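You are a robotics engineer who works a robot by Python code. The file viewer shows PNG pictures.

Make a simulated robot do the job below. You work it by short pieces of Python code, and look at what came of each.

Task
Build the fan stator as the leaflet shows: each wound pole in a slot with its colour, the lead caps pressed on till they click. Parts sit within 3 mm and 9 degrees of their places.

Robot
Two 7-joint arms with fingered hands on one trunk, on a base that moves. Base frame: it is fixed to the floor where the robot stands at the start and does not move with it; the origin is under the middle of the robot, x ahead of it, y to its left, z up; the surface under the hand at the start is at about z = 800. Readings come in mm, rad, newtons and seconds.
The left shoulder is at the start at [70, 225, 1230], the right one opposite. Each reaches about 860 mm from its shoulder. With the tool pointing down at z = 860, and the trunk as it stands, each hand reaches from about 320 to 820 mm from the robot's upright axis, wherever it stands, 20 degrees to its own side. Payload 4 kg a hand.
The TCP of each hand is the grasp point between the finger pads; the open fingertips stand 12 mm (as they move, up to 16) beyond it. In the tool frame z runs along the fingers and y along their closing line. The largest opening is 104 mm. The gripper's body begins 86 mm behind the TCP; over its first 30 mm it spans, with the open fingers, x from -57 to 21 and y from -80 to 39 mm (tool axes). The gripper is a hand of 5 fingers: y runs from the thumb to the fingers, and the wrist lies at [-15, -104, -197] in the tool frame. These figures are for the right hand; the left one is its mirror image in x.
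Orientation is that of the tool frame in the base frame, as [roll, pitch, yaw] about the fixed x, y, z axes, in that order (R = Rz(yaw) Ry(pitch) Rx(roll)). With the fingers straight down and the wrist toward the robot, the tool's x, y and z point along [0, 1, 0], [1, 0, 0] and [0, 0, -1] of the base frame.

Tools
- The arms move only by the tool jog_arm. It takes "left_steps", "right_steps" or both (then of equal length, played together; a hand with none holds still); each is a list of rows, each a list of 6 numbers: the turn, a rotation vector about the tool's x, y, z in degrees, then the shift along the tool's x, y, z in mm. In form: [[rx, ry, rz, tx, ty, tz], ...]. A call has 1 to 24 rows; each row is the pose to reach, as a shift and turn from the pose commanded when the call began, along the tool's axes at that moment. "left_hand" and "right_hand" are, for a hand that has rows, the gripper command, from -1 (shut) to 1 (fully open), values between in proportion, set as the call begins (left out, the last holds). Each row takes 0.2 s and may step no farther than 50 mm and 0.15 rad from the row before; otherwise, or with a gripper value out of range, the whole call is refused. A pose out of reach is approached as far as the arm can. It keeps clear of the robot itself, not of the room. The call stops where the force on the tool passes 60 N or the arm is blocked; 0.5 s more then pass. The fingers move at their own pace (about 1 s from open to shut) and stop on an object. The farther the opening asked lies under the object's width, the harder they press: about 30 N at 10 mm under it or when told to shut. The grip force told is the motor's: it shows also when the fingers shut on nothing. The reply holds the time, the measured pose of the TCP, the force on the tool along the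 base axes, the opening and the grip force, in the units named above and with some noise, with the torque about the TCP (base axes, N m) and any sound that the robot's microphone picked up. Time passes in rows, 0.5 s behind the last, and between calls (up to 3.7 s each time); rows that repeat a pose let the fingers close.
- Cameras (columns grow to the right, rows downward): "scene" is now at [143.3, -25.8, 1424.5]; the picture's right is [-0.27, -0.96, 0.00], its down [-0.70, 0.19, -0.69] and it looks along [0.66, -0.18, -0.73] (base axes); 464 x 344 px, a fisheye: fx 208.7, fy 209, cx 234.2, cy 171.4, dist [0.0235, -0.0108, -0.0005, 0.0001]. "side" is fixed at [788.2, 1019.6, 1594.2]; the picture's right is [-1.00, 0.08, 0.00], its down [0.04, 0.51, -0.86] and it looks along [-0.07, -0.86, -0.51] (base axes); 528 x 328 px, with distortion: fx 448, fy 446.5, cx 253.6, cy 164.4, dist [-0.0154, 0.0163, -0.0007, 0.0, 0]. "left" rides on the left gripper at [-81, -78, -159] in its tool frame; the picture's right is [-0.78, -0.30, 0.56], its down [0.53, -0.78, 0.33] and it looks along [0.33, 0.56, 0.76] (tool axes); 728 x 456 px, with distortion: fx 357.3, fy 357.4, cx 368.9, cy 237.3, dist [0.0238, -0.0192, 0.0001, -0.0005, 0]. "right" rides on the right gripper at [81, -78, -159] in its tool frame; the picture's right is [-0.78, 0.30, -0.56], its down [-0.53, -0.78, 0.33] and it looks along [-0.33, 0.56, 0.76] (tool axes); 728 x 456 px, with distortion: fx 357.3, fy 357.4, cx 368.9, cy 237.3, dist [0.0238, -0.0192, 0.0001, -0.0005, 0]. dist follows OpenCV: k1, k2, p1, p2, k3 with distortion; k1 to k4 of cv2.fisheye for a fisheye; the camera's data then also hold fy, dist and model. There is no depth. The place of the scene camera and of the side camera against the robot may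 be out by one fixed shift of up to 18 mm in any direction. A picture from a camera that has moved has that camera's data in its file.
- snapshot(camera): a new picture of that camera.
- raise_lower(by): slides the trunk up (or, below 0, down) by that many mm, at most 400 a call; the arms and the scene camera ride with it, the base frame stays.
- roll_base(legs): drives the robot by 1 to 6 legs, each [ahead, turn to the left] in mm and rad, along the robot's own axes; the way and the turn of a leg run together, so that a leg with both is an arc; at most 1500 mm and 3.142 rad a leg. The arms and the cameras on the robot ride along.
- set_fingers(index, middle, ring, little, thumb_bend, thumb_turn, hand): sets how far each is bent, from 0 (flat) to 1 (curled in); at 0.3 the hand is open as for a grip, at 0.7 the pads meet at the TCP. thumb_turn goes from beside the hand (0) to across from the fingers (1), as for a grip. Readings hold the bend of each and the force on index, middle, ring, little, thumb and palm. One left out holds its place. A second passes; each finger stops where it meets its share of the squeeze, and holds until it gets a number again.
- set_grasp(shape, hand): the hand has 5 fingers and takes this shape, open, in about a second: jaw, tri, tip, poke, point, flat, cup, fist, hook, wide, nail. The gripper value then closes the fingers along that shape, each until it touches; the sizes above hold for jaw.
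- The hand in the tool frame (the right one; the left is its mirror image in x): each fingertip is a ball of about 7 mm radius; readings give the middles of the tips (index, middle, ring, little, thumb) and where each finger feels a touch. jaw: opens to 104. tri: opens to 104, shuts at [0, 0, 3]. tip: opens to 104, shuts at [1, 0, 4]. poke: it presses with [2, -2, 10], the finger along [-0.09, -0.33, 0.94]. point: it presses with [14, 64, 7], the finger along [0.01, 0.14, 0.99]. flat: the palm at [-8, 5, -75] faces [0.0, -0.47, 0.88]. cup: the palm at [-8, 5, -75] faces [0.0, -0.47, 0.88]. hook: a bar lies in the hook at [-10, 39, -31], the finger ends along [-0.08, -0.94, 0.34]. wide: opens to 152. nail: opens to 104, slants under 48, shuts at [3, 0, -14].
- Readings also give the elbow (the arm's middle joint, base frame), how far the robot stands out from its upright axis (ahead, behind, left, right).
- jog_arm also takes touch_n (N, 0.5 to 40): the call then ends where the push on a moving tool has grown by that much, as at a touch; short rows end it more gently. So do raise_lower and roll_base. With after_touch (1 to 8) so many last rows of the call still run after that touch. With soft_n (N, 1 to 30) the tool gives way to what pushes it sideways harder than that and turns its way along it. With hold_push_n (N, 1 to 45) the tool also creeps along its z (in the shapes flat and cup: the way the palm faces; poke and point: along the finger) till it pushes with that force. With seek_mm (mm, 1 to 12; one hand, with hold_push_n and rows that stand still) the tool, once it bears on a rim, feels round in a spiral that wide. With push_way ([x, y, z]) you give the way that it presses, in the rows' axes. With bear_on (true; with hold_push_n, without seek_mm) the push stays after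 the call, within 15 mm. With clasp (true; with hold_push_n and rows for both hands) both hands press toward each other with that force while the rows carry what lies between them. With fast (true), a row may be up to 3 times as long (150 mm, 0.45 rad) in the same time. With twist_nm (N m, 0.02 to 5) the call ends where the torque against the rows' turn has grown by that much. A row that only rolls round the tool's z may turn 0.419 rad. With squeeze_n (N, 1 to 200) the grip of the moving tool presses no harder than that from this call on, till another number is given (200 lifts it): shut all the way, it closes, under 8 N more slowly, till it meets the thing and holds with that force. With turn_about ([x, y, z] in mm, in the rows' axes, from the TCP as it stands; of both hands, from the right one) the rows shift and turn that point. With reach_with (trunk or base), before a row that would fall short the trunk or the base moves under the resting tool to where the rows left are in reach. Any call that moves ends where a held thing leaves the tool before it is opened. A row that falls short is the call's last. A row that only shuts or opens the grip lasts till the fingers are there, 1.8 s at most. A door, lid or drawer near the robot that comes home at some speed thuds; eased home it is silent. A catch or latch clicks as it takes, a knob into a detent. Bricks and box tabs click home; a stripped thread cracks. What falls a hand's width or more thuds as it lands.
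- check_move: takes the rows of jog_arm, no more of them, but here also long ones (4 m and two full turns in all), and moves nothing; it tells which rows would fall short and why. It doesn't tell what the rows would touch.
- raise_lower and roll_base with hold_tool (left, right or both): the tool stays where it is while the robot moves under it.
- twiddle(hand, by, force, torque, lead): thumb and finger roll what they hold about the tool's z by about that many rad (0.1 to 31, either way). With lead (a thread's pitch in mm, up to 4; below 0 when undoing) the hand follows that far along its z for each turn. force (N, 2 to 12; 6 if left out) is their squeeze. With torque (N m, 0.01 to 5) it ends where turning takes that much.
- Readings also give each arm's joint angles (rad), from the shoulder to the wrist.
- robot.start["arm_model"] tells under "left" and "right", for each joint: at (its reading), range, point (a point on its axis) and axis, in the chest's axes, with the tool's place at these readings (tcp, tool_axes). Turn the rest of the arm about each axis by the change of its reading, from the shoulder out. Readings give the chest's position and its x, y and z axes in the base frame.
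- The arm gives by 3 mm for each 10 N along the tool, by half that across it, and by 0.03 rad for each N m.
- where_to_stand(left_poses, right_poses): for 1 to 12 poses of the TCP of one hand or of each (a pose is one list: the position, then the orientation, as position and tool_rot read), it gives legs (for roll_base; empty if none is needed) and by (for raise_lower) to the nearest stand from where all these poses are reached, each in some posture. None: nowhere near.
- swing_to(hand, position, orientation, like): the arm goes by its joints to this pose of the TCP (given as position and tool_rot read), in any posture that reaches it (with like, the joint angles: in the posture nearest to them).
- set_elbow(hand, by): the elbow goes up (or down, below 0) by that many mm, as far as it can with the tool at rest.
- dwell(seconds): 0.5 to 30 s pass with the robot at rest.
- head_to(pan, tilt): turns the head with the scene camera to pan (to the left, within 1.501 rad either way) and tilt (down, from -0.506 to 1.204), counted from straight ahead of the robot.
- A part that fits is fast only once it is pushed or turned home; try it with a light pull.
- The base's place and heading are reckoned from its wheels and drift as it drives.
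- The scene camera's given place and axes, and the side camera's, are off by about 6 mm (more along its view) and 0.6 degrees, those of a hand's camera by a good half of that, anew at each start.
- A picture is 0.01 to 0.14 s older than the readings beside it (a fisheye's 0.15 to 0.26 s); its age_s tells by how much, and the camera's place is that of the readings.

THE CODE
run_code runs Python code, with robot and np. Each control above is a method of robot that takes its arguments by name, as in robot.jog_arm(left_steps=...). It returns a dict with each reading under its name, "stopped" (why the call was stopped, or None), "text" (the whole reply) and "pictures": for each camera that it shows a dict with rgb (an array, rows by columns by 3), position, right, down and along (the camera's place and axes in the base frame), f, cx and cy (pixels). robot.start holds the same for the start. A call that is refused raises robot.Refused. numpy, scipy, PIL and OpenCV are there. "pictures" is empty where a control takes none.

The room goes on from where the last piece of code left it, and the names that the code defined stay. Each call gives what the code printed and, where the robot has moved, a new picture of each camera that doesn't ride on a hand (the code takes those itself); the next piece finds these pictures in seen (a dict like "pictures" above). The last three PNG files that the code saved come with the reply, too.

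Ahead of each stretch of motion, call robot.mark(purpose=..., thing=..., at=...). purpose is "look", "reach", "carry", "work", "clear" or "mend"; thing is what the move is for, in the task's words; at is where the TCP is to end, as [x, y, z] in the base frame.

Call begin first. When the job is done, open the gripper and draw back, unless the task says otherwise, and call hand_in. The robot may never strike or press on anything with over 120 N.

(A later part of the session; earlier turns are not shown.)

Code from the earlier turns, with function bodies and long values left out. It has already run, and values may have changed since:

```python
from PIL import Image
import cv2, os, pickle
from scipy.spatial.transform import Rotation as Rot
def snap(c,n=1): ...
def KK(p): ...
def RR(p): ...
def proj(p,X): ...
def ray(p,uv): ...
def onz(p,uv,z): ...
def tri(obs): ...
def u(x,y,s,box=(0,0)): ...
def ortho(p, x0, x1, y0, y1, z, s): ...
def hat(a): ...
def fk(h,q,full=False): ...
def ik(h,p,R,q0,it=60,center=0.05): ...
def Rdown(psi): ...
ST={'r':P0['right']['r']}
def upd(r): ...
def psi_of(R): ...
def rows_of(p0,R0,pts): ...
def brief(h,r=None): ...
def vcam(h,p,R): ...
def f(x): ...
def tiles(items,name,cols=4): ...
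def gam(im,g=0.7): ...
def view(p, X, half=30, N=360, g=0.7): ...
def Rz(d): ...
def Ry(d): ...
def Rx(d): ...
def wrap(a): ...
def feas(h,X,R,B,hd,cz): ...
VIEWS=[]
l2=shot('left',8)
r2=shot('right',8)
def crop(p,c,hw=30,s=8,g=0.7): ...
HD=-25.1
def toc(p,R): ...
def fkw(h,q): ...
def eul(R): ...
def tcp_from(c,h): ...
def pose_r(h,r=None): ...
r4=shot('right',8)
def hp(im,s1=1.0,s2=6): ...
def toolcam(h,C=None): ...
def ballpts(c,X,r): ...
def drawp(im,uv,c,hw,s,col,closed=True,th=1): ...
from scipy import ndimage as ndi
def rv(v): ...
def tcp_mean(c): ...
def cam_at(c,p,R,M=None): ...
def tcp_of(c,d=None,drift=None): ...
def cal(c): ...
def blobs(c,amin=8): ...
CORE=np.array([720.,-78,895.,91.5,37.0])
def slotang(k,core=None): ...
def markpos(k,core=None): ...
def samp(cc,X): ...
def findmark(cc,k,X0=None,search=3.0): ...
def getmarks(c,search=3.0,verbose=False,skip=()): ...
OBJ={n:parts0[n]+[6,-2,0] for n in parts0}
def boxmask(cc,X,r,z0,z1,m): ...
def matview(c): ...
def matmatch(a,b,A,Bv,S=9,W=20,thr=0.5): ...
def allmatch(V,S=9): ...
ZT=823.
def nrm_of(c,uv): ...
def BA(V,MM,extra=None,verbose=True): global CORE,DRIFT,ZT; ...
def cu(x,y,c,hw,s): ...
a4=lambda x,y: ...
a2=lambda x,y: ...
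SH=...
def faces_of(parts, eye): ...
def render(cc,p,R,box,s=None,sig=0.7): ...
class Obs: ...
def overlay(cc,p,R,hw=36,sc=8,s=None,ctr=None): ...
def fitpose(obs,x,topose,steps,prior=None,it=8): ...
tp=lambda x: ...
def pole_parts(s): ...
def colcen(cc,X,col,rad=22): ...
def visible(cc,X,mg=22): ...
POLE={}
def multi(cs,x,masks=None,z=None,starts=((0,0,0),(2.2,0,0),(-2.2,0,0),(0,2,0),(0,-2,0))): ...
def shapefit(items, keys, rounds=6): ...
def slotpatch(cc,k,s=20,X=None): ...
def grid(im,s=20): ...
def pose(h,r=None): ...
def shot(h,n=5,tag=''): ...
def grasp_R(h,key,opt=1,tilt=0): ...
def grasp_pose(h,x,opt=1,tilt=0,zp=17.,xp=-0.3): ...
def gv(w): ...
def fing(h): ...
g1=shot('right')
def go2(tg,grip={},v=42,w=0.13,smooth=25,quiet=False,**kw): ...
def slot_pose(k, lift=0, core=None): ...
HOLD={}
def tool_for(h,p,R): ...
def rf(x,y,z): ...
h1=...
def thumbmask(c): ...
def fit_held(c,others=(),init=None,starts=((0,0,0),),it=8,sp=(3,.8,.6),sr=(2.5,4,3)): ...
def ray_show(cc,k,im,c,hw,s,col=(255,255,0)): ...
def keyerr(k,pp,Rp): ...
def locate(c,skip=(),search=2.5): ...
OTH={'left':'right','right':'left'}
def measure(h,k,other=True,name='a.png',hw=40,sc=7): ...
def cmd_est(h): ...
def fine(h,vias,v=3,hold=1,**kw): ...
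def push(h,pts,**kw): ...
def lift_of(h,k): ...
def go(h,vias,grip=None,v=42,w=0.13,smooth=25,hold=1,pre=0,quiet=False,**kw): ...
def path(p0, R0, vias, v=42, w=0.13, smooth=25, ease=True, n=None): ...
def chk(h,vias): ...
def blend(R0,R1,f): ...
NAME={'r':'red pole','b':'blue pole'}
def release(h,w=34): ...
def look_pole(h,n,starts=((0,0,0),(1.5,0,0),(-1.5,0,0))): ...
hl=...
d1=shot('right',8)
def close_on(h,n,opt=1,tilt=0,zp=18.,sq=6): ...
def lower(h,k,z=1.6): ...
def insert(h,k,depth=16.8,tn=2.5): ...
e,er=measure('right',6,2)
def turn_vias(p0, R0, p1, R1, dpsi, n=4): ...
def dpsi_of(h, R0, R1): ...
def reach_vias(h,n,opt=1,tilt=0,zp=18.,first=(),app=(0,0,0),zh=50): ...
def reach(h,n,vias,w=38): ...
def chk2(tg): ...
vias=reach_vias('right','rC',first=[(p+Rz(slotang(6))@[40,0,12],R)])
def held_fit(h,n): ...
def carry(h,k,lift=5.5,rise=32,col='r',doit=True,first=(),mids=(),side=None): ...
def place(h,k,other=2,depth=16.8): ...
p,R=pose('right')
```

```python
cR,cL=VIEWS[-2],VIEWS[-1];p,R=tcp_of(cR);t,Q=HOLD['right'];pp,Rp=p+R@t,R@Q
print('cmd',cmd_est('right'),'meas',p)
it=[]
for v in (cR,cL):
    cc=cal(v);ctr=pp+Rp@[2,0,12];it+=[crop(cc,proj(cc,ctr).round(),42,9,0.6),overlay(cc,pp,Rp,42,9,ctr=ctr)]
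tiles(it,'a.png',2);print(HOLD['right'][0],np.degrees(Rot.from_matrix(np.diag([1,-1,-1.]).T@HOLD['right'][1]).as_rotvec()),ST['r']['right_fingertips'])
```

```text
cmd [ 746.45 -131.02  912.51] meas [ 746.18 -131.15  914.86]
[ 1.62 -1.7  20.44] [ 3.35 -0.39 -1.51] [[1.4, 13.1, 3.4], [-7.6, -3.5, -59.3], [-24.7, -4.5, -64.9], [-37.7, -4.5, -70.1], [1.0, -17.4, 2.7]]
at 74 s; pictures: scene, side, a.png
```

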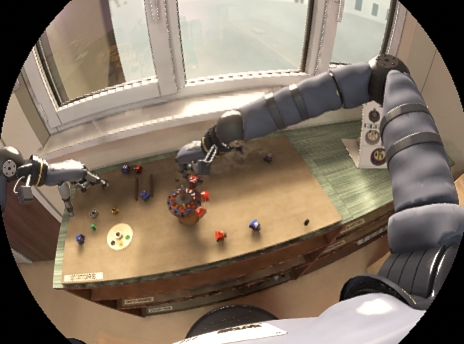

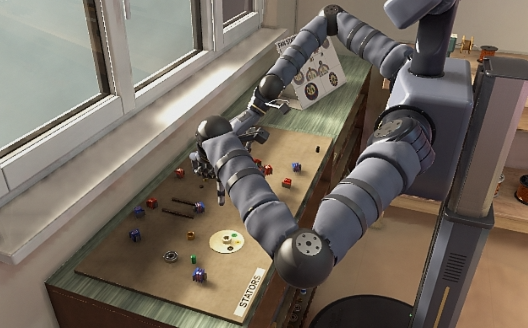

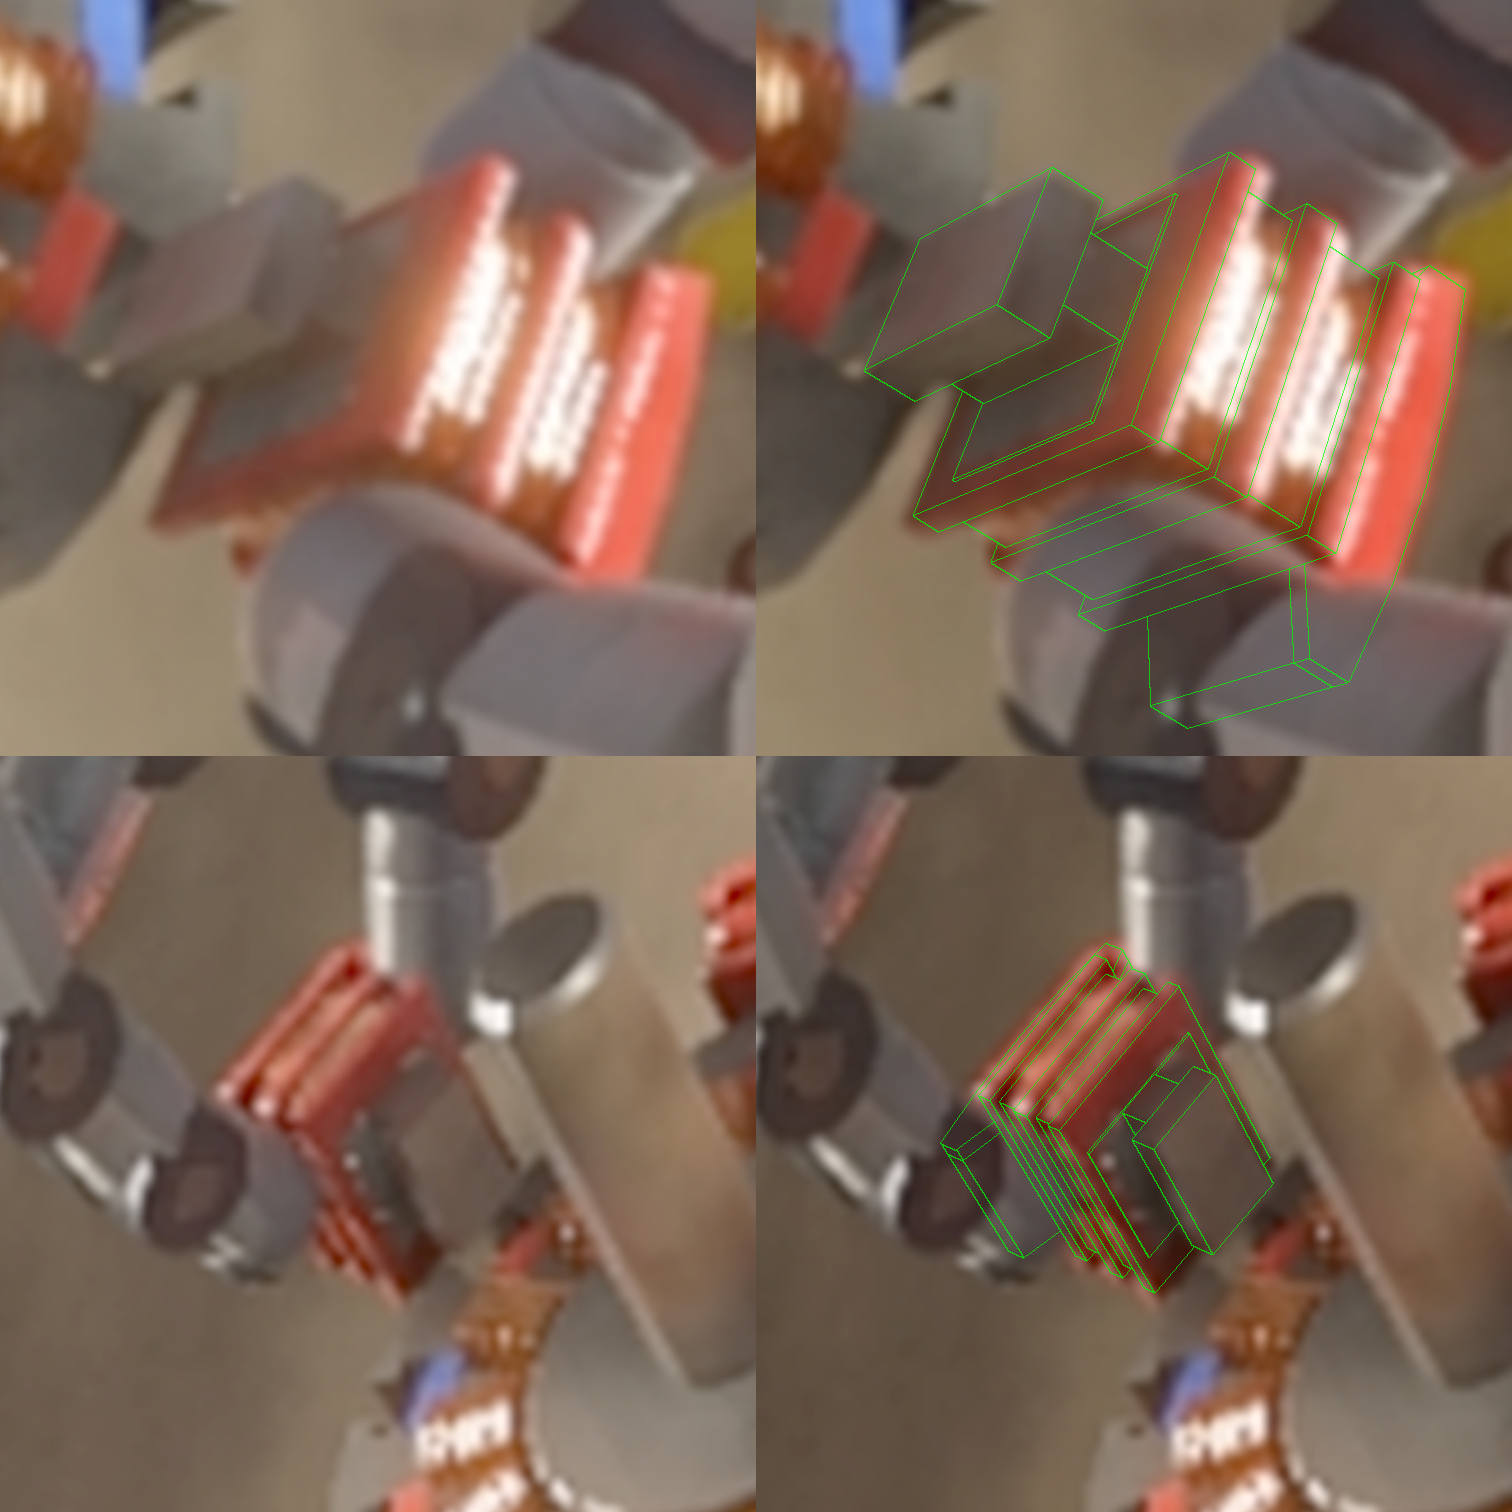

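```python
def pole_parts(s):
    def bx(x0,x1,w,z0,z1,cls): return (np.array([(x0,-w),(x1,-w),(x1,w),(x0,w)]),z0,z1,cls)
    ys=np.array([1,.5,0,-.5,-1]);shoe=np.array([(s['sie'],-s['sw']),(s['si'],-s['siw']),(s['si'],s['siw']),(s['sie'],s['sw'])]+[(s['sx']+(s['se']-s['sx'])*y*y,y*s['sw']) for y in ys])
    H=s['H']
    return [(shoe,s['sz0'],s['sz1']-s['st'],'shoe'),(shoe,s['sz1']-s['st'],s['sz1'],'shoetop'),bx(s['f3a'],s['f3b'],s['fw'],0,H,'fl'),bx(s['f3b'],-s['f2'],s['cw'],s['cz'],H-s['cz'],'coil'),bx(-s['f2'],s['f2'],s['fw'],0,H,'fl'),bx(s['f2'],s['f1a'],s['cw'],s['cz'],H-s['cz'],'coil'),bx(s['f1a'],s['f1b'],s['fw'],0,H,'fa'),bx(s['f1b'],s['f1b']+.15,s['pw'],s['kz0'],s['kz1'],'plate'),bx(s['f1b']+.15,s['hx0'],s['nw'],s['kz0'],s['kz1'],'neck'),bx(s['hx0'],s['hx1'],s['hw'],s['kz0'],s['kz1'],'head')]
CLS=[a+b for a in ['shoe','shoetop','fl','fa','coil','plate','neck','head'] for b in 'xyz'];CI={c:i+1 for i,c in enumerate(CLS)}
class Obs:
    def __init__(o,cc,p,R,mask=None,sig=0.75,band=2):
        o.cc=cc;o.sig=sig;uv=proj(cc,np.array([[x,y,z] for x in(-15,16) for y in(-15,15) for z in(0,26)])@R.T+p)
        a=np.maximum(uv.min(0)-3,0).astype(int);b=np.minimum(uv.max(0)+4,[728,456]).astype(int);o.box=(a[0],a[1],b[0]-a[0],b[1]-a[1]);o.band=band
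        raw=cc['rgb'][a[1]:b[1],a[0]:b[0]].astype(np.float32);im=np.sqrt(raw*100);Y=im.mean(2)
        o.im=np.stack([Y*1.5,(im[...,0]-im[...,1])*1.1,(im[...,2]-im[...,1])*1.1],-1)
        o.mask=np.ones(Y.shape,bool) if mask is None else ~mask[a[1]:b[1],a[0]:b[0]]
        gl=(raw.min(2)>150)&(Y>cv2.medianBlur(Y.astype(np.uint8),21)+14);o.mask&=~ndi.binary_dilation(gl,iterations=2)
        o.wv=1.0
    def setup(o,p,R,s=None):
        cov=render(o.cc,p,R,o.box,s,o.sig);bg=cov[...,0];m=ndi.binary_dilation(bg<0.6,iterations=o.band+1)&o.mask;o.m=m
        ob=((bg>0.96)&o.mask).astype(np.float32);bl=lambda a:cv2.GaussianBlur(a,(0,0),1.5)
        o.bg=(bl(o.im*ob[...,None])+1e-7*o.im)/(bl(ob)[...,None]+1e-7)
        A=cov[m][:,1:];y=o.im[m]-bg[m][:,None]*o.bg[m];w=np.ones(len(y))
        for i in range(4):
            Aw=A*w[:,None];o.col=np.linalg.solve(Aw.T@A+0.02*np.eye(A.shape[1]),Aw.T@y+0.02*o.im[m].mean(0));e=y-A@o.col;w=1/(1+(e**2).sum(1)/11**2)
        o.w=np.sqrt(w);o.cost=np.log1p((e**2).sum(1)/11**2).mean()
    def img(o,p,R,s=None):
        cov=render(o.cc,p,R,o.box,s,o.sig);return cov[...,1:]@o.col+cov[...,:1]*o.bg
    def res(o,p,R,s=None): return ((o.img(p,R,s)-o.im)[o.m]*o.w[:,None]).ravel()/12*o.wv
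def capsule_mask(cc,A,B,r,m):
    for X in np.linspace(A,B,max(2,int(np.linalg.norm(np.array(B)-A)/3))):
        if (X-cc['position'])@cc['along']>30: cv2.fillConvexPoly(m,np.round(np.clip(ballpts(cc,X,r),-3000,3000)).astype(np.int32),1)
def other_mask(o,c,pp):
    # what hides the pole from the other camera: the near finger, the shaft, the core
    cc=cal(o);m=np.zeros((456,728),np.uint8);p,R=tcp_of(c);ft=np.array(c['st'][c['h']+'_fingertips']);e=R.T@(cc['position']-pp)
    if e[1]<60: capsule_mask(cc,p+R@ft[4],p+R@(ft[4]+[0,-16,-35]),9.5,m)
    if e[1]>-60: capsule_mask(cc,p+R@ft[0],p+R@(ft[0]+[0,16,-25]),7.5,m)
    if np.linalg.norm((CORE[:2]-cc['position'][:2]))<np.linalg.norm(pp[:2]-cc['position'][:2]): capsule_mask(cc,CORE[:3],CORE[:3]+[0,0,50],8.5,m)
    return m>0
HOLD0={}
def fit_held(c,others=(),init=None,starts=((0,0,0),),it=10,sp=(1.,.8,.5),sr=(1.5,2.5,1.5),anchor=None):
    h=c['h'];p,R=tcp_of(c);t0,Q0=anchor or HOLD0.get(h,HOLD[h]);t1,Q1=init or HOLD[h]
    piv=np.array([0,0,18.])
    def tq(x):
        Q=Q0@rv(x[3:]);t=t0+Q0@(x[:3]+piv)-Q@piv;return p+R@t,R@Q
    x1=np.r_[Q0.T@(t1+Q1@piv-t0)-piv,np.degrees(Rot.from_matrix(Q0.T@Q1).as_rotvec())]
    ob=[Obs(cal(c),*tq(x1),mask=thumbmask(c))]+[Obs(cal(o),*tq(x1),mask=other_mask(o,c,p)) for o in others];best=None
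    for s in starts:
        x=fitpose(ob,x1+np.r_[s,0,0,0],tq,[.2,.2,.2,1,1,1],prior=lambda x:x/np.r_[sp,sr]*2,it=it);cs=np.mean([o.cost for o in ob])
        if best is None or cs<best[0]:best=(cs,x)
    return tq(best[1]),best[1],best[0]
prs=[(i,c['st']['time']) for i,c in enumerate(VIEWS[:-1]) if c['h']=='right' and 'fit' in c and VIEWS[i+1]['h']=='left'];print(prs)
Qn=np.diag([1,-1,-1.])
anch={0:(np.array([.74,1.72,21.45]),Qn@Rz(.76)),1:(np.array([1.1,-.81,21.46]),Qn),2:(np.array([1.18,-1.35,21.28]),Qn@Rz(1.06))}
for i,tm in prs:
    if tm in(35.5,57.5):continue
    c,o=VIEWS[i],VIEWS[i+1];j=0 if tm<40 else 1 if tm<60 else 2;k=[4,6,8][j]
    for oth in [(),(o,)]:
        (pp,Rp),x,cs=fit_held(c,oth,anch[j],anchor=anch[j],it=14);print(tm,len(oth),x,round(cs,2),*keyerr(k,pp,Rp))
it=[]
for v in (cR,cL):
    cc=cal(v);ctr=pp+Rp@[2,0,12];it+=[overlay(cc,pp,Rp,42,9,ctr=ctr)]
tiles(it,'a.png',2)
```

```text
[(10, 32.0), (12, 32.0), (14, 32.7), (16, 35.5), (27, 54.1), (29, 55.2), (31, 57.5), (35, 73.2), (37, 74.3)]
32.0 0 [-0.33 -0.06 -0.42  1.4  -1.72 -1.  ] 0.73 [ 0.5  -1.49  0.26] [-0.35 -0.74 -0.12]
32.0 1 [-0.13  0.07 -0.07  1.26 -1.52 -0.85] 0.68 [ 0.66 -1.35  0.56] [-0.49 -0.54  0.03]
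32.0 0 [-0.37 -0.09 -0.48  1.41 -1.73 -1.01] 0.73 [ 0.47 -1.52  0.16] [-0.36 -0.75 -0.14]
32.0 1 [-0.19 -0.03 -0.2   1.3  -1.48 -0.83] 0.68 [ 0.59 -1.43  0.38] [-0.47 -0.5   0.03]
32.7 0 [-0.35 -0.07 -0.47  1.5  -1.75 -1.1 ] 0.76 [-0.3  -0.18  0.92] [-0.55 -0.35  0.31]
32.7 1 [-0.1   0.08 -0.01  1.55 -1.62 -0.94] 0.73 [-0.07  0.05  1.34] [-0.5  -0.22  0.48]
54.1 0 [-0.16 -0.22 -0.01  1.11 -1.63 -0.13] 0.55 [2.82 0.11 7.07] [ 1.07 -1.87 -0.19]
54.1 1 [-0.22 -0.34 -0.15  1.55 -1.58 -0.53] 0.55 [2.74 0.01 6.92] [ 1.51 -1.81 -0.59]
55.2 0 [-0.15 -0.18 -0.05  0.89 -1.47  0.18] 0.59 [-0.74  0.08  1.6 ] [ 0.39 -0.01  0.56]
55.2 1 [-0.25 -0.3  -0.22  1.02 -1.29 -0.14] 0.58 [-0.88 -0.08  1.4 ] [0.51 0.16 0.24]
73.2 0 [ 0.23 -0.86  0.32  2.27 -1.11 -2.15] 0.46 [ 2.67 -2.57  5.74] [ 2.59 -0.88 -1.95]
73.2 1 [ 0.52 -0.61  0.87  2.8  -0.97 -2.32] 0.51 [ 2.93 -2.23  6.27] [ 3.13 -0.74 -2.13]
74.3 0 [-0.15 -0.74  0.48  1.12 -1.45 -1.49] 0.46 [-1.98  0.99  3.08] [-2.74 -1.12  0.81]
74.3 1 [ 0.   -0.6   0.75  1.55 -1.37 -1.62] 0.49 [-1.85  1.23  3.31] [-2.31 -1.03  0.69]
at 74 s; pictures: a.png
```

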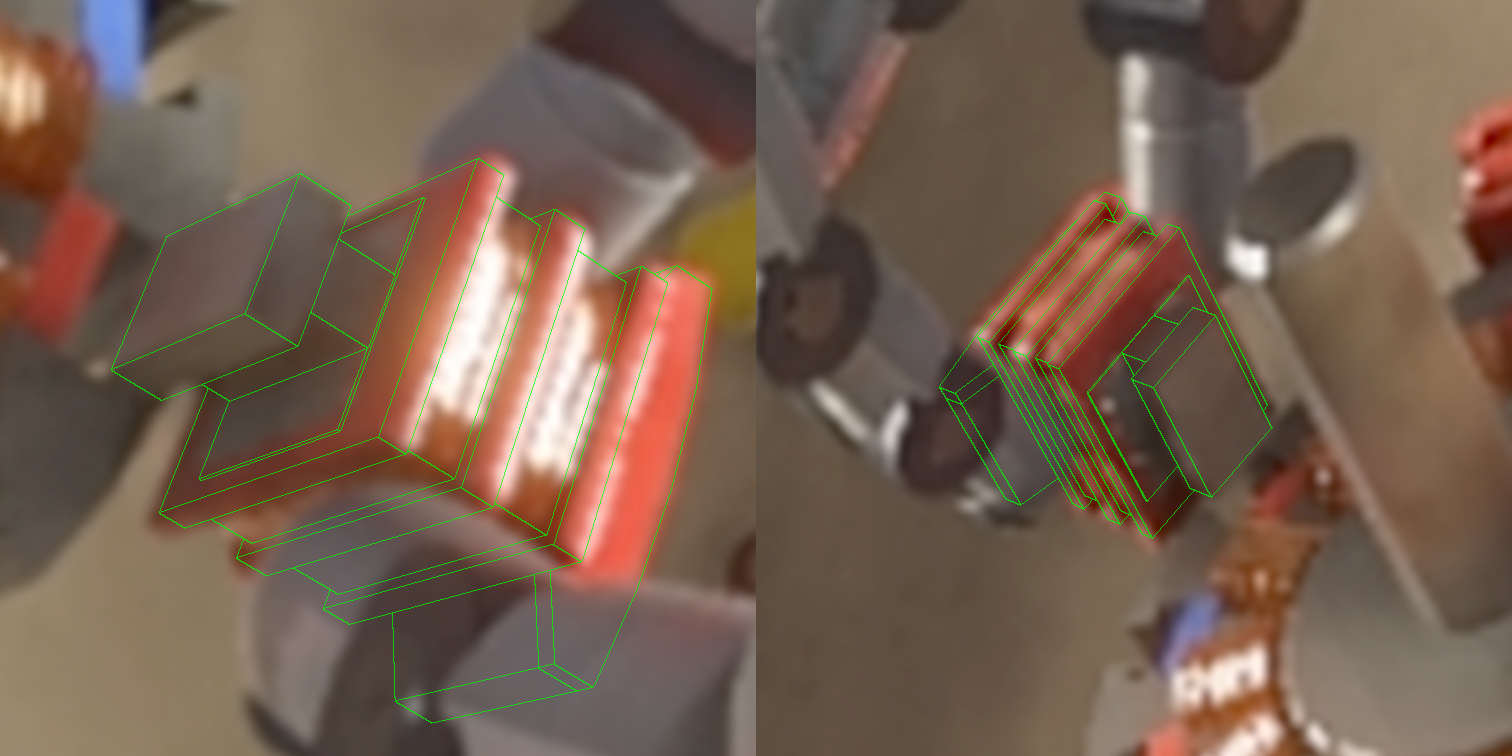

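```python
SH['z0']=-0.7
def pole_parts(s):
    def bx(x0,x1,w,z0,z1,cls): return (np.array([(x0,-w),(x1,-w),(x1,w),(x0,w)]),z0,z1,cls)
    ys=np.array([1,.5,0,-.5,-1]);shoe=np.array([(s['sie'],-s['sw']),(s['si'],-s['siw']),(s['si'],s['siw']),(s['sie'],s['sw'])]+[(s['sx']+(s['se']-s['sx'])*y*y,y*s['sw']) for y in ys])
    H=s['H'];z=s['z0']
    return [(shoe,s['sz0'],s['sz1']-s['st'],'shoe'),(shoe,s['sz1']-s['st'],s['sz1'],'shoetop'),bx(s['f3a'],s['f3b'],s['fw'],z,H,'fl'),bx(s['f3b'],-s['f2'],s['cw'],z+s['cz'],H-s['cz'],'coil'),bx(-s['f2'],s['f2'],s['fw'],z,H,'fl'),bx(s['f2'],s['f1a'],s['cw'],z+s['cz'],H-s['cz'],'coil'),bx(s['f1a'],s['f1b'],s['fw'],z,H,'fa'),bx(s['f1b'],s['f1b']+.15,s['pw'],s['kz0'],s['kz1'],'plate'),bx(s['f1b']+.15,s['hx0'],s['nw'],s['kz0'],s['kz1'],'neck'),bx(s['hx0'],s['hx1'],s['hw'],s['kz0'],s['kz1'],'head')]
print([(i,c['h'][0],c['st']['time']) for i,c in enumerate(VIEWS)])
def at(t,h='right'): return [c for c in VIEWS if c['h']==h and c['st']['time']==t][0]
z=ZT+.6;rB=np.array([717.1,-276.7,z,-18.7]);rD1=np.array([679.27,-492.06,z,26.84]);rD2=np.array([579.78,-302.29,z,79.01]);rD3=np.array([578.95,-302.93,z,79.21]);rC1=np.array([571.17,-424.95,z,-136.09])
lst=[(g1,rB),(r4,rB),(r2,rB),(at(41.3),rD1),(at(47.7),rD2),(at(49.2),rD3),(at(66.3),rC1),(r4,POLE['bC']),(r4,POLE['bB']),(l2,POLE['rE']),(l2,POLE['rF']),(l2,POLE['bD']),(d1,POLE['rE']),(d1,rC1),(hl,POLE['rA']),(h1,POLE['rE'])]
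SI=[]
for c,x in lst:
    cc=cal(c);mk=thumbmask(c);x,cs=multi([cc],x,masks=[mk],z=z,starts=((0,0,0),(1.5,0,0),(-1.5,0,0)));SI.append(dict(p=x[:3],R=Rz(x[3]),o=Obs(cc,*tp(x),mask=mk)))
SH0=dict(SH);shapefit(SI,list(SH),8)
tiles([overlay(i['o'].cc,i['p'],i['R'],36,5.5) for i in SI],'a.png',4)
```

```text
[(0, 'l', 13.2), (1, 'r', 13.2), (2, 'l', 16.6), (3, 'r', 16.6), (4, 'r', 23.4), (5, 'r', 25.2), (6, 'r', 26.7), (7, 'r', 28.6), (8, 'r', 31.2), (9, 'l', 31.2), (10, 'r', 32.0), (11, 'l', 32.0), (12, 'r', 32.0), (13, 'l', 32.0), (14, 'r', 32.7), (15, 'l', 32.7), (16, 'r', 35.5), (17, 'l', 35.5), (18, 'l', 37.8), (19, 'r', 41.3), (20, 'l', 41.3), (21, 'r', 42.5), (22, 'r', 43.4), (23, 'r', 45.6), (24, 'r', 47.7), (25, 'r', 49.2), (26, 'r', 51.1), (27, 'r', 54.1), (28, 'l', 54.1), (29, 'r', 55.2), (30, 'l', 55.2), (31, 'r', 57.5), (32, 'l', 57.5), (33, 'r', 66.3), (34, 'r', 68.7), (35, 'r', 73.2), (36, 'l', 73.2), (37, 'r', 74.3), (38, 'l', 74.3)]
0.44 0.433 0.429 0.427 0.425 0.423 0.423 0.422 {'fw': 9.23, 'H': 24.13, 'f1a': 5.38, 'f1b': 7.33, 'f2': 1.09, 'f3a': -7.32, 'f3b': -5.28, 'cw': 8.2, 'cz': 1.37, 'sw': 13.45, 'sx': -14.05, 'se': -12.85, 'si': -8.02, 'sz0': 3.01, 'sz1': 19.87, 'st': 2.25, 'pw': 7.39, 'nw': 2.39, 'hx0': 11.76, 'hx1': 15.45, 'hw': 4.62, 'kz0': 3.04, 'kz1': 19.45, 'sie': -10.14, 'siw': 7.43, 'z0': 0.3}
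at 74 s; pictures: a.png
```

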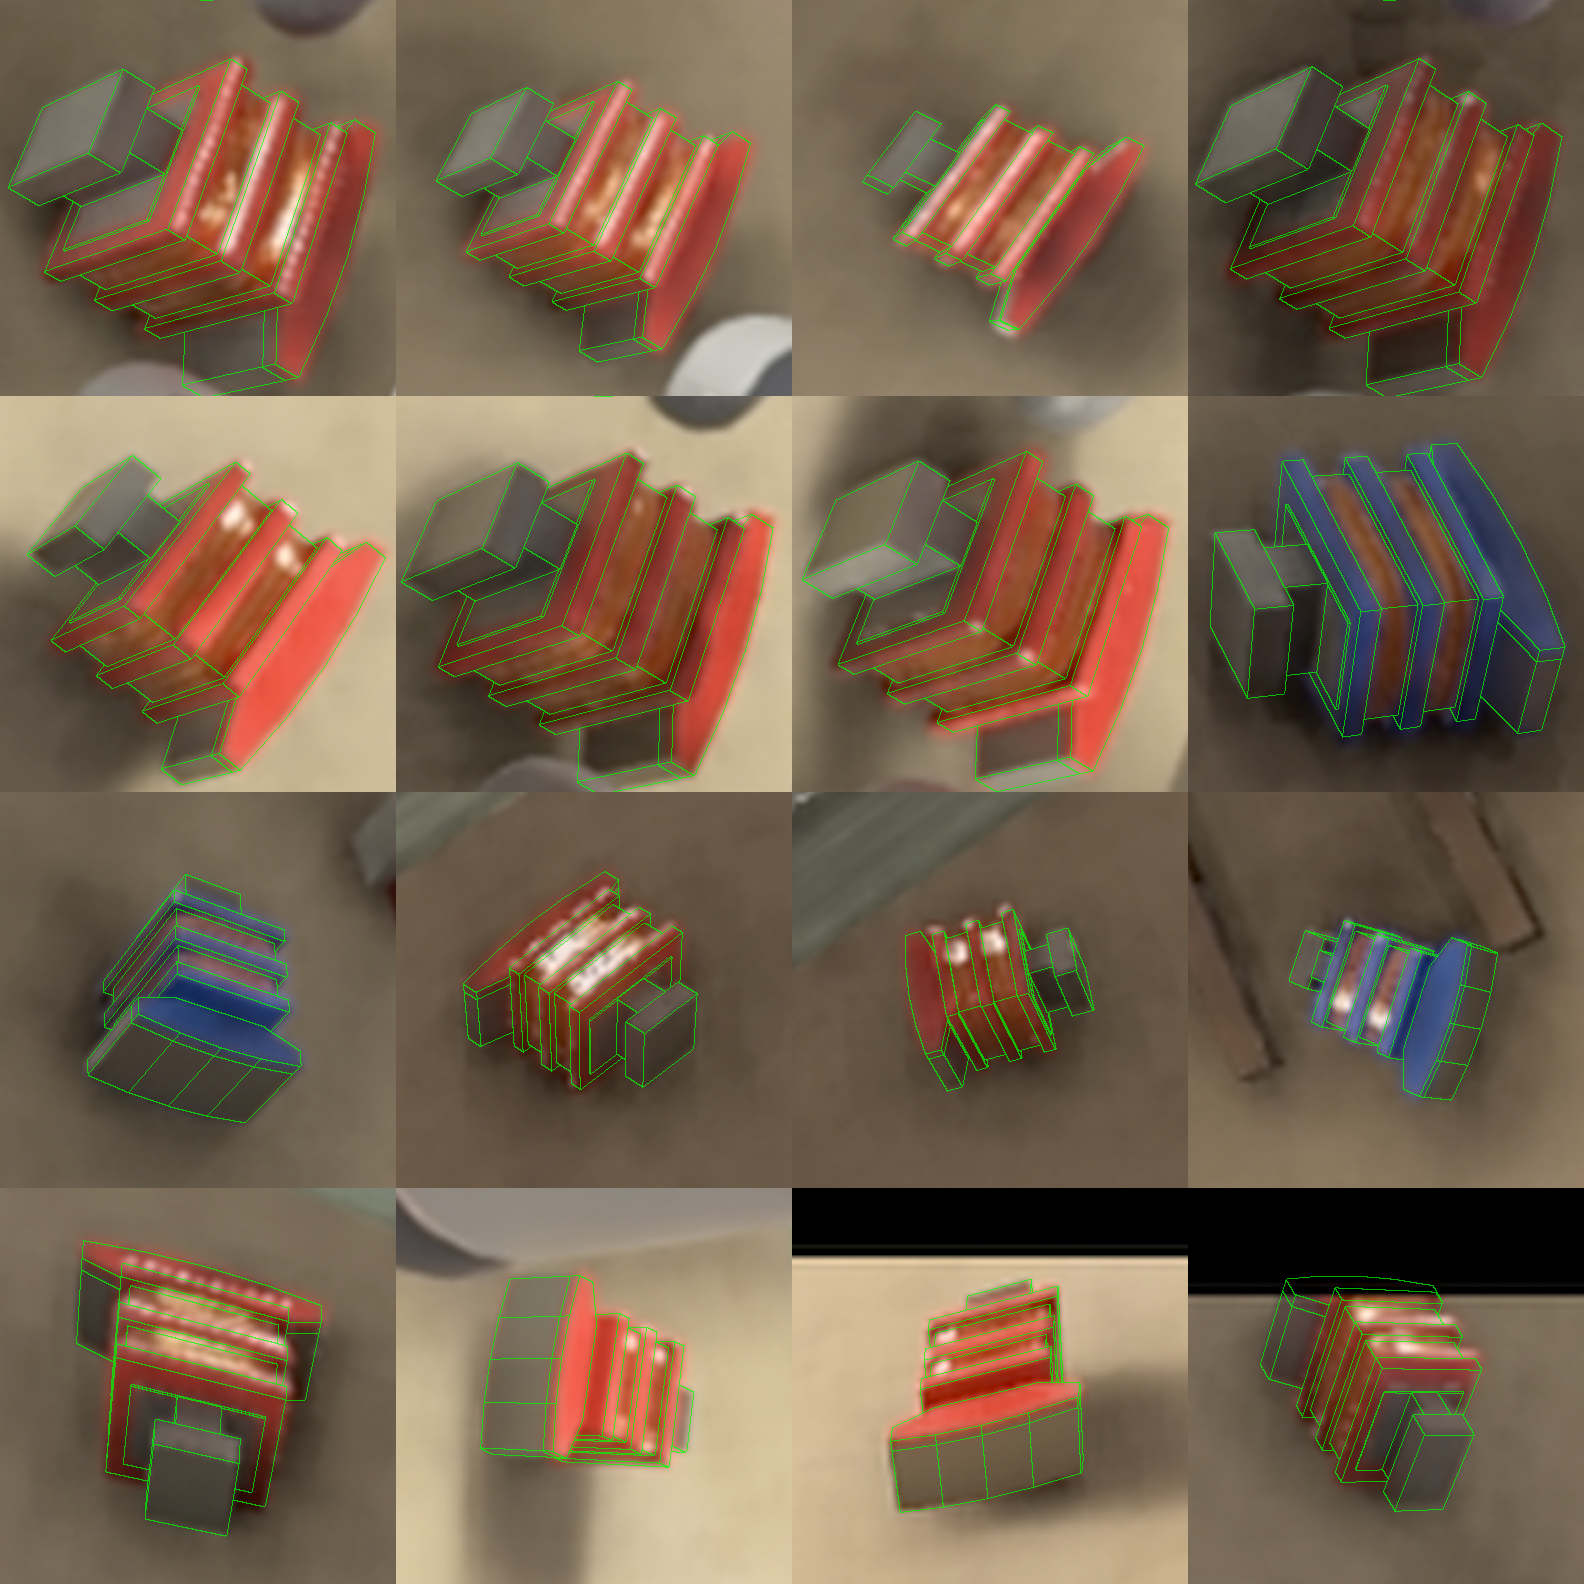

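```python
SH=dict(fw=9.2,H=24.9,f1a=5.3,f1b=7.25,f2=1.1,cw=8.2,cz=1.3,sw=13.4,sx=-14.3,se=-13.0,si=-7.9,sie=-10.3,siw=7.3,sh=8.5,st=0.8,pw=7.4,nw=2.4,hx0=11.5,hx1=15.1,hw=4.6,kh=8.05)
def pole_parts(s):
    def bx(x0,x1,w,z0,z1,cls): return (np.array([(x0,-w),(x1,-w),(x1,w),(x0,w)]),z0,z1,cls)
    ys=np.array([1,.5,0,-.5,-1]);shoe=np.array([(s['sie'],-s['sw']),(s['si'],-s['siw']),(s['si'],s['siw']),(s['sie'],s['sw'])]+[(s['sx']+(s['se']-s['sx'])*y*y,y*s['sw']) for y in ys])
    c=12.5;z,H=c-s['H']/2,c+s['H']/2;k0,k1=c-s['kh'],c+s['kh']
    return [(shoe,c-s['sh'],c+s['sh']-s['st'],'shoe'),(shoe,c+s['sh']-s['st'],c+s['sh'],'shoetop'),bx(-s['f1b'],-s['f1a'],s['fw'],z,H,'fl'),bx(-s['f1a'],-s['f2'],s['cw'],z+s['cz'],H-s['cz'],'coil'),bx(-s['f2'],s['f2'],s['fw'],z,H,'fl'),bx(s['f2'],s['f1a'],s['cw'],z+s['cz'],H-s['cz'],'coil'),bx(s['f1a'],s['f1b'],s['fw'],z,H,'fa'),bx(s['f1b'],s['f1b']+.15,s['pw'],k0,k1,'plate'),bx(s['f1b']+.15,s['hx0'],s['nw'],k0,k1,'neck'),bx(s['hx0'],s['hx1'],s['hw'],k0,k1,'head')]
G=[dict(p=i['p']-[0,0,.85],R=i['R'],ob=[i['o']],sig=np.array([9,9,.3,.05,.05,9])) for i in SI]
for j in anch: anch[j]=(anch[j][0]+[0,0,.85],anch[j][1])
for i,j in [(8,0),(14,0),(27,1),(29,1),(35,2),(37,2)]:
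    c,o=VIEWS[i],VIEWS[i+1];(pp,Rp),x,cs=fit_held(c,(o,),anch[j],anchor=anch[j],it=10);print(i,x,round(cs,2))
    G.append(dict(p=pp,R=Rp,ob=[Obs(cal(c),pp,Rp,mask=thumbmask(c)),Obs(cal(o),pp,Rp,mask=other_mask(o,c,pp))],sig=np.array([9,9,9,9,9,9.])))
keys=[k for k in SH if k!='st'];st=np.array([.2,.2,.2,1,1,1.])
for rd in range(6):
    HH=np.zeros((len(keys),)*2);gg=np.zeros(len(keys));cost=[]
    for g in G:
        p,R=g['p'],g['R'];tq=lambda x:(p+R@x[:3],R@rv(x[3:]));pri=lambda x:x/g['sig']*6
        x=fitpose(g['ob'],np.zeros(6),tq,st,pri,it=2);p,R=tq(x);g['p'],g['R']=p,R
        for o in g['ob']:o.setup(p,R);cost.append(o.cost)
        f=lambda x,s=None:np.concatenate([o.res(*tq(x),s) for o in g['ob']]+[pri(x)]);z6=np.zeros(6)
        e=f(z6);Jp=np.array([(f(d)-f(-d))/2 for d in np.diag(st)]).T
        Js=np.array([(f(z6,{**SH,k:SH[k]+.2})-f(z6,{**SH,k:SH[k]-.2}))/.4 for k in keys]).T
        Js-=Jp@np.linalg.lstsq(Jp,Js,rcond=None)[0];HH+=Js.T@Js;gg+=Js.T@e
    d=-np.linalg.solve(HH+30*np.eye(len(keys)),gg)
    for k,v in zip(keys,np.clip(d,-.4,.4)):SH[k]+=v
    print(np.mean(cost).round(3),end=' ')
print({k:round(float(v),2) for k,v in SH.items()},[round(g['p'][2],1) for g in G[:16]])
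for i,j in [(8,0),(14,0),(27,1),(29,1),(35,2),(37,2)]:
    c,o=VIEWS[i],VIEWS[i+1]
    for oth in [(),(o,)]:
        (pp,Rp),x,cs=fit_held(c,oth,anch[j],anchor=anch[j],it=12);print(i,len(oth),x,round(cs,2),*keyerr([4,6,8][j],pp,Rp))
tiles([overlay(o.cc,g['p'],g['R'],38,7) for g in (G[17],G[19],G[21]) for o in g['ob']],'a.png',3)
```

```text
8 [-0.32  0.13 -0.14  1.06 -1.21 -1.17] 0.67
14 [-0.22  0.17  0.03  0.86 -1.36 -0.89] 0.73
27 [-0.44 -0.47 -0.23  0.95 -1.02 -0.06] 0.56
29 [-0.38 -0.3  -0.17  0.58 -0.78  0.04] 0.59
35 [ 0.33 -0.62  0.75  2.41 -0.4  -2.15] 0.51
37 [-0.14 -0.49  0.65  1.54 -0.71 -2.  ] 0.48
0.503 0.497 0.495 0.493 0.492 0.492 {'fw': 9.08, 'H': 24.89, 'f1a': 5.33, 'f1b': 7.36, 'f2': 1.08, 'cw': 7.93, 'cz': 1.37, 'sw': 13.48, 'sx': -14.11, 'se': -12.82, 'si': -7.9, 'sie': -10.14, 'siw': 7.13, 'sh': 8.23, 'st': 0.8, 'pw': 7.37, 'nw': 2.62, 'hx0': 11.73, 'hx1': 15.37, 'hw': 4.6, 'kh': 8.04} [np.float64(812.6), np.float64(812.6), np.float64(812.6), np.float64(812.7), np.float64(812.4), np.float64(812.3), np.float64(812.7), np.float64(812.6), np.float64(812.6), np.float64(812.6), np.float64(812.6), np.float64(812.6), np.float64(812.6), np.float64(812.6), np.float64(812.6), np.float64(812.6)]
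8 0 [-0.64  0.05 -0.28  1.18 -1.02 -1.46] 0.68 [1.03 1.14 7.17] [ 1.37 -0.89 -1.64]
8 1 [-0.5   0.11 -0.04  1.1  -0.89 -1.31] 0.64 [1.15 1.22 7.39] [ 1.29 -0.76 -1.49]
14 0 [-0.55  0.11 -0.13  1.15 -1.05 -1.28] 0.75 [-0.68 -0.15  0.27] [-0.91  0.34  0.13]
14 1 [-0.4   0.18  0.15  0.97 -0.98 -1.1 ] 0.72 [-0.54 -0.07  0.53] [-1.09  0.41  0.31]
27 0 [-0.59 -0.46 -0.06  1.09 -0.66  0.01] 0.52 [ 2.16 -0.1   5.96] [ 1.04 -0.89 -0.06]
27 1 [-0.6  -0.51 -0.09  1.35 -0.54 -0.19] 0.53 [ 2.12 -0.13  5.91] [ 1.3  -0.78 -0.25]
29 0 [-0.46 -0.26  0.16  0.9  -0.43  0.2 ] 0.57 [-1.32 -0.01  0.76] [0.39 1.02 0.58]
29 1 [-0.61 -0.43 -0.11  1.03 -0.19  0.  ] 0.57 [-1.53 -0.2   0.44] [0.51 1.27 0.38]
35 0 [-0.12 -0.93  0.43  1.81  0.06 -2.  ] 0.45 [ 2.04 -2.72  4.75] [ 2.13  0.29 -1.8 ]
35 1 [ 0.21 -0.6   1.02  2.31  0.   -2.04] 0.5 [ 2.38 -2.27  5.36] [ 2.64  0.23 -1.84]
37 0 [-0.51 -0.72  0.54  1.31 -0.37 -1.9 ] 0.45 [-2.6   0.88  2.06] [-2.57 -0.05  0.37]
37 1 [-0.3  -0.54  0.88  1.72 -0.37 -1.98] 0.47 [-2.4   1.18  2.38] [-2.15 -0.04  0.29]
at 74 s; pictures: a.png
```

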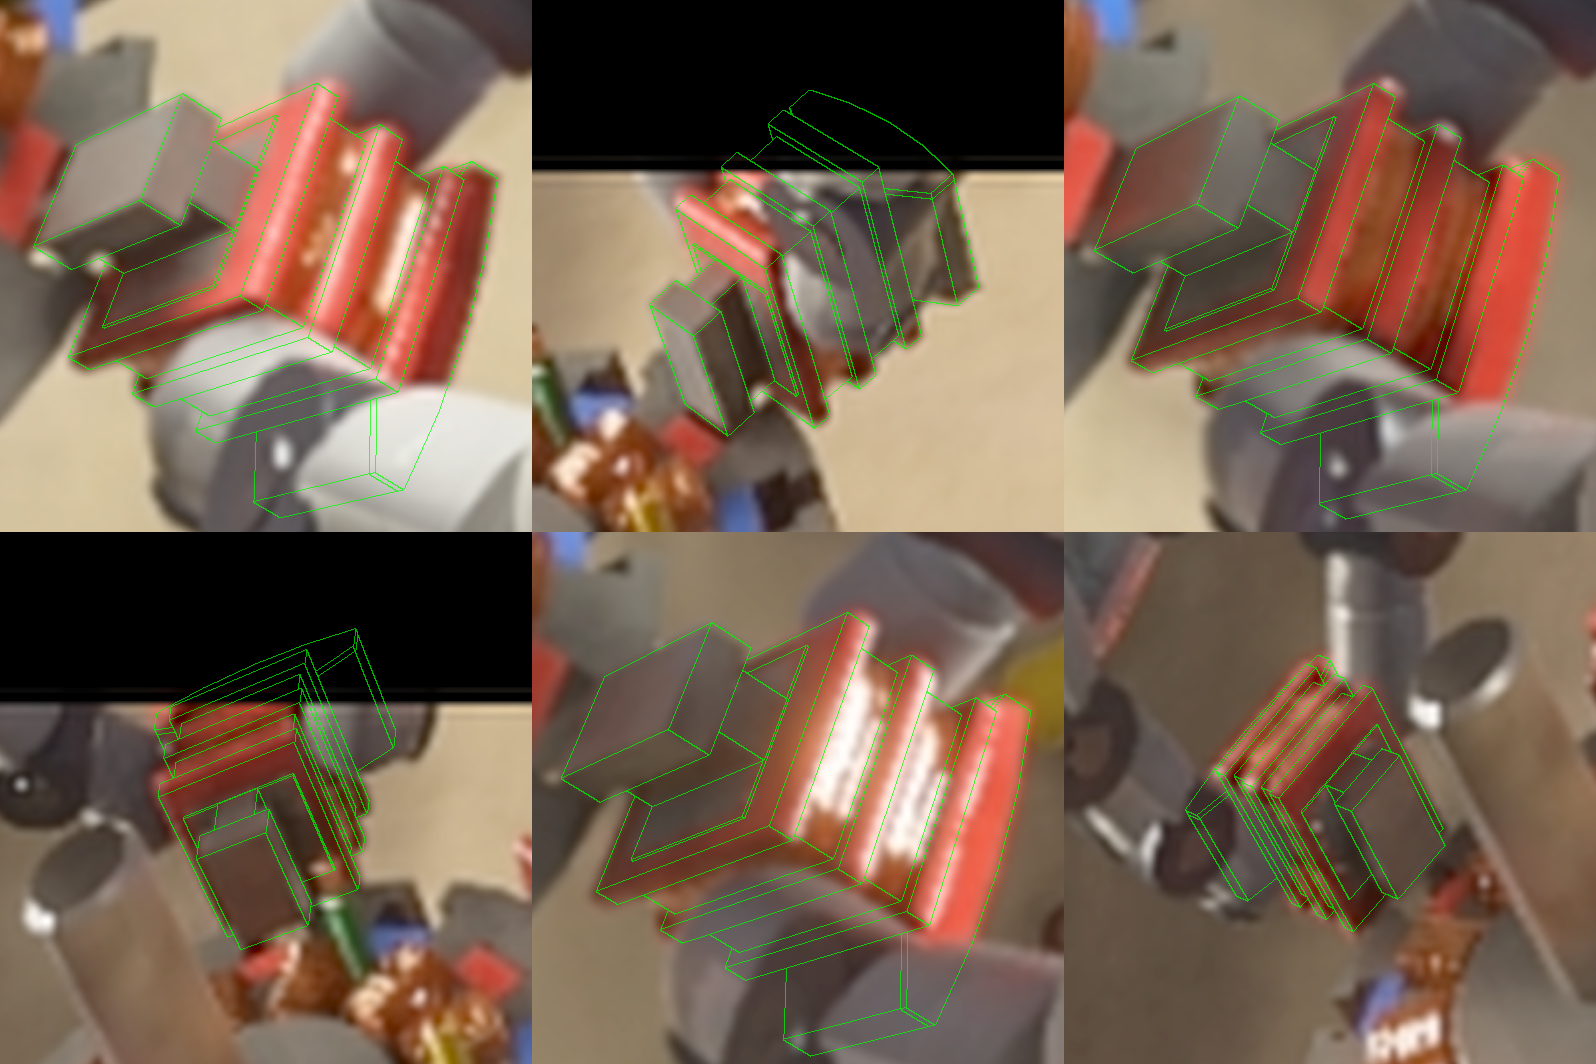

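```python
RP=CORE[4]+4.05+13.5;KB=4.46;ZP=ZT-0.2
for n in POLE: POLE[n][2]=ZP
def slot_pose(k,lift=0,core=None):
    core=CORE if core is None else core;a=slotang(k,core);return core[:3]+Rz(a)@[RP,0,lift-KB],Rz(a+180)
def keyerr(k,pp,Rp):
    ps,Rs=slot_pose(k,0);kb=np.array([12.8,0,KB]);e=Rs.T@(pp+Rp@kb-ps-Rs@kb);return e,np.degrees(Rot.from_matrix(Rs.T@Rp).as_rotvec())
def look_pole(h,n,starts=((0,0,0),(1.5,0,0),(-1.5,0,0),(3.5,0,0),(-3.5,0,0),(0,2.5,0),(0,-2.5,0))):
    c=shot(h);cc=cal(c);x,cs=multi([cc],POLE[n],masks=[thumbmask(c)],z=ZP,starts=starts);p,R=pose(h)
    print(n,'seen',x,'shift',x-POLE[n],'cost %.2f'%cs,'in tool',R.T@(x[:3]-p));POLE[n]=x
    Image.fromarray(overlay(cc,*tp(x),50,5)).save('a.png');return c
def held_fit(h,n):
    c=shot(h);cc=cal(c);x,cs=multi([cc],POLE[n],masks=[thumbmask(c)],z=ZP,starts=((0,0,0),(0,2,0),(0,-2,0)));p,R=pose(h)
    HOLD[h]=HOLD0[h]=(R.T@(x[:3]-p),R.T@Rz(x[3]));print('held at',HOLD[h][0],'shift',x-POLE[n],'cost %.2f'%cs);OBJ.pop(n,None)
    Image.fromarray(overlay(cc,*tp(x),50,5)).save('b.png');ft=ST['r'][h+'_fingertips']
    return 27.5<ft[0][1]-ft[4][1]<33 and ST['r'][h+'_grip_force']>4 and abs(ft[0][0]-ft[4][0])<2.4 and abs(x[3]-POLE[n][3])<3
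def measure(h,k,other=2,name='a.png',hw=40,sc=7):
    c=shot(h);locate(c);oth=[]
    if other:
        o=shot(OTH[h]);locate(o)
        if 'fit' in o and o['fit'][0]>=4: oth=[o]
    (pp,Rp),x,cs=fit_held(c);e,er=keyerr(k,pp,Rp);print(' 1 view: key err',e,'rot',er,'in hand',x,'cost %.2f'%cs,c.get('fit'))
    p,R=tcp_of(c);HOLD[h]=(R.T@(pp-p),R.T@Rp)
    if oth and other==2:
        (pp,Rp),x,cs=fit_held(c,oth);e,er=keyerr(k,pp,Rp);print(' 2 views: key err',e,'rot',er,oth[0]['fit']);HOLD[h]=(R.T@(pp-p),R.T@Rp)
    it=[]
    for v in [c]+oth:
        cc=cal(v);ctr=pp+Rp@[6,0,10];im=overlay(cc,pp,Rp,hw,sc,ctr=ctr);ct=proj(cc,ctr).round()
        for kk in (k-1,k,k+1):ray_show(cc,kk,im,ct,hw,sc)
        it.append(im)
    tiles(it,name,2);return e,er
def aim(h,k,z,dead=1.0):
    # tool pose for the key at height z over slot k; small tilts are left alone so the wrist need not move
    p,R=pose(h);t,Q=HOLD[h];ps,Rs=slot_pose(k,z);er=np.degrees(Rot.from_matrix(Rs.T@R@Q).as_rotvec())
    Rp=Rs@rv(np.clip(er,-dead,dead)*[1,1,.6]);kb=np.array([12.8,0,KB+min(max(-z,0),16)/2]);return tool_for(h,ps+Rs@kb-Rp@kb,Rp)
def lower(h,k,z=1.3):
    z0=lift_of(h,k)[2];zs=[max(z0-1,z),(z0-1+z)/2,z,z,z] if z0>z+2.2 else [z,z,z]
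    return push(h,[aim(h,k,a) for a in zs])
def insert(h,k,depth=16.6,tn=2.5):
    z0=lift_of(h,k)[2];zs=[z0-.2]+[z for z in [2.5,1.2,0,-1,-2.2,-4,-6.5,-9.5,-12.5,-15] if -depth+.5<z<z0-.8]+[-depth]
    r=push(h,[aim(h,k,z) for z in zs],touch_n=tn);e=lift_of(h,k);print('key now',e);fing(h);return e[2]<-depth+1.8
def place(h,k,other=2,depth=16.6,first=True):
    e,er=measure(h,k,other)
    for i in range(3):
        if np.abs(e[:2]).max()>4.5 or np.abs(er).max()>6 or e[2]<-0.5: return False
        if np.abs(e[:2]).max()<0.85 and np.abs(er).max()<1.8 and e[2]<3: break
        lower(h,k);e,er=measure(h,k,other)
    else:
        if np.abs(e[:2]).max()>1.0: return False
    ok=insert(h,k,depth);keep=HOLD[h];measure(h,k,1 if other else 0,'b.png');return ok
HOLD0['right']=(anch[2][0]+[-.1,.4,-.4],anch[2][1]);HOLD['right']=HOLD0['right']
robot.mark(purpose='work',thing='red pole',at=aim('right',8,-16)[0].round().tolist())
print(place('right',8))
```

```text
1 view: key err [-2.02  1.19  3.  ] rot [-2.48 -0.34  0.49] in hand [-0.17 -0.11  0.58  1.33 -0.6  -1.81] cost 0.44 (13, 0.2)
 2 views: key err [-1.99  1.27  3.05] rot [-2.15 -0.45  0.4 ] (9, 0.12)
right t 75.0 p [ 746.52 -129.43  912.69] psi 27.8 z [ 0.04  0.02 -1.  ] F [-1.2, -0.1, -0.2] T [0.01, -0.03, 0.0] w 14.5 g 6.1 stop None
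 1 view: key err [-0.54 -0.76 -0.08] rot [-1.7  -0.05  1.01] in hand [-0.66 -0.47  0.    0.92 -0.39 -1.24] cost 0.50 (13, 0.2)
 2 views: key err [-0.27 -0.39  0.4 ] rot [-1.31 -0.22  0.98] (10, 0.12)
right t 77.6 p [ 746.54 -127.96  895.34] psi 27.4 z [ 0.04  0.02 -1.  ] F [0.1, -1.6, -0.7] T [0.01, -0.03, -0.01] w 14.1 g 5.8 stop stopped in row 9 (right hand): the force on the tool changed by as much as was asked; the commanded pose now lies on the row's line, as far along as the tool got
key now [  0.42  -0.35 -16.64]
 tips [-0.2, 13.2, 5.0] [-0.5, -16.6, 2.7] ff [6.0, 0.0, 0.0, 0.1, 5.4, 0.0] ['right_touch: [[-0.1, 8.3, 4.4], -, -, -, [-1.3, -11.3, 2.2]]'] q [1.901, 0.469, -2.187, 1.873, 1.206, -0.449, 0.763]
 1 view: key err [ -0.23  -0.83 -16.34] rot [-1.58  0.33  0.39] in hand [-1.24 -0.53  0.47  1.06  0.07 -1.27] cost 0.52 (13, 0.16)
True
at 78 s; pictures: scene, side, a.png, b.png
```

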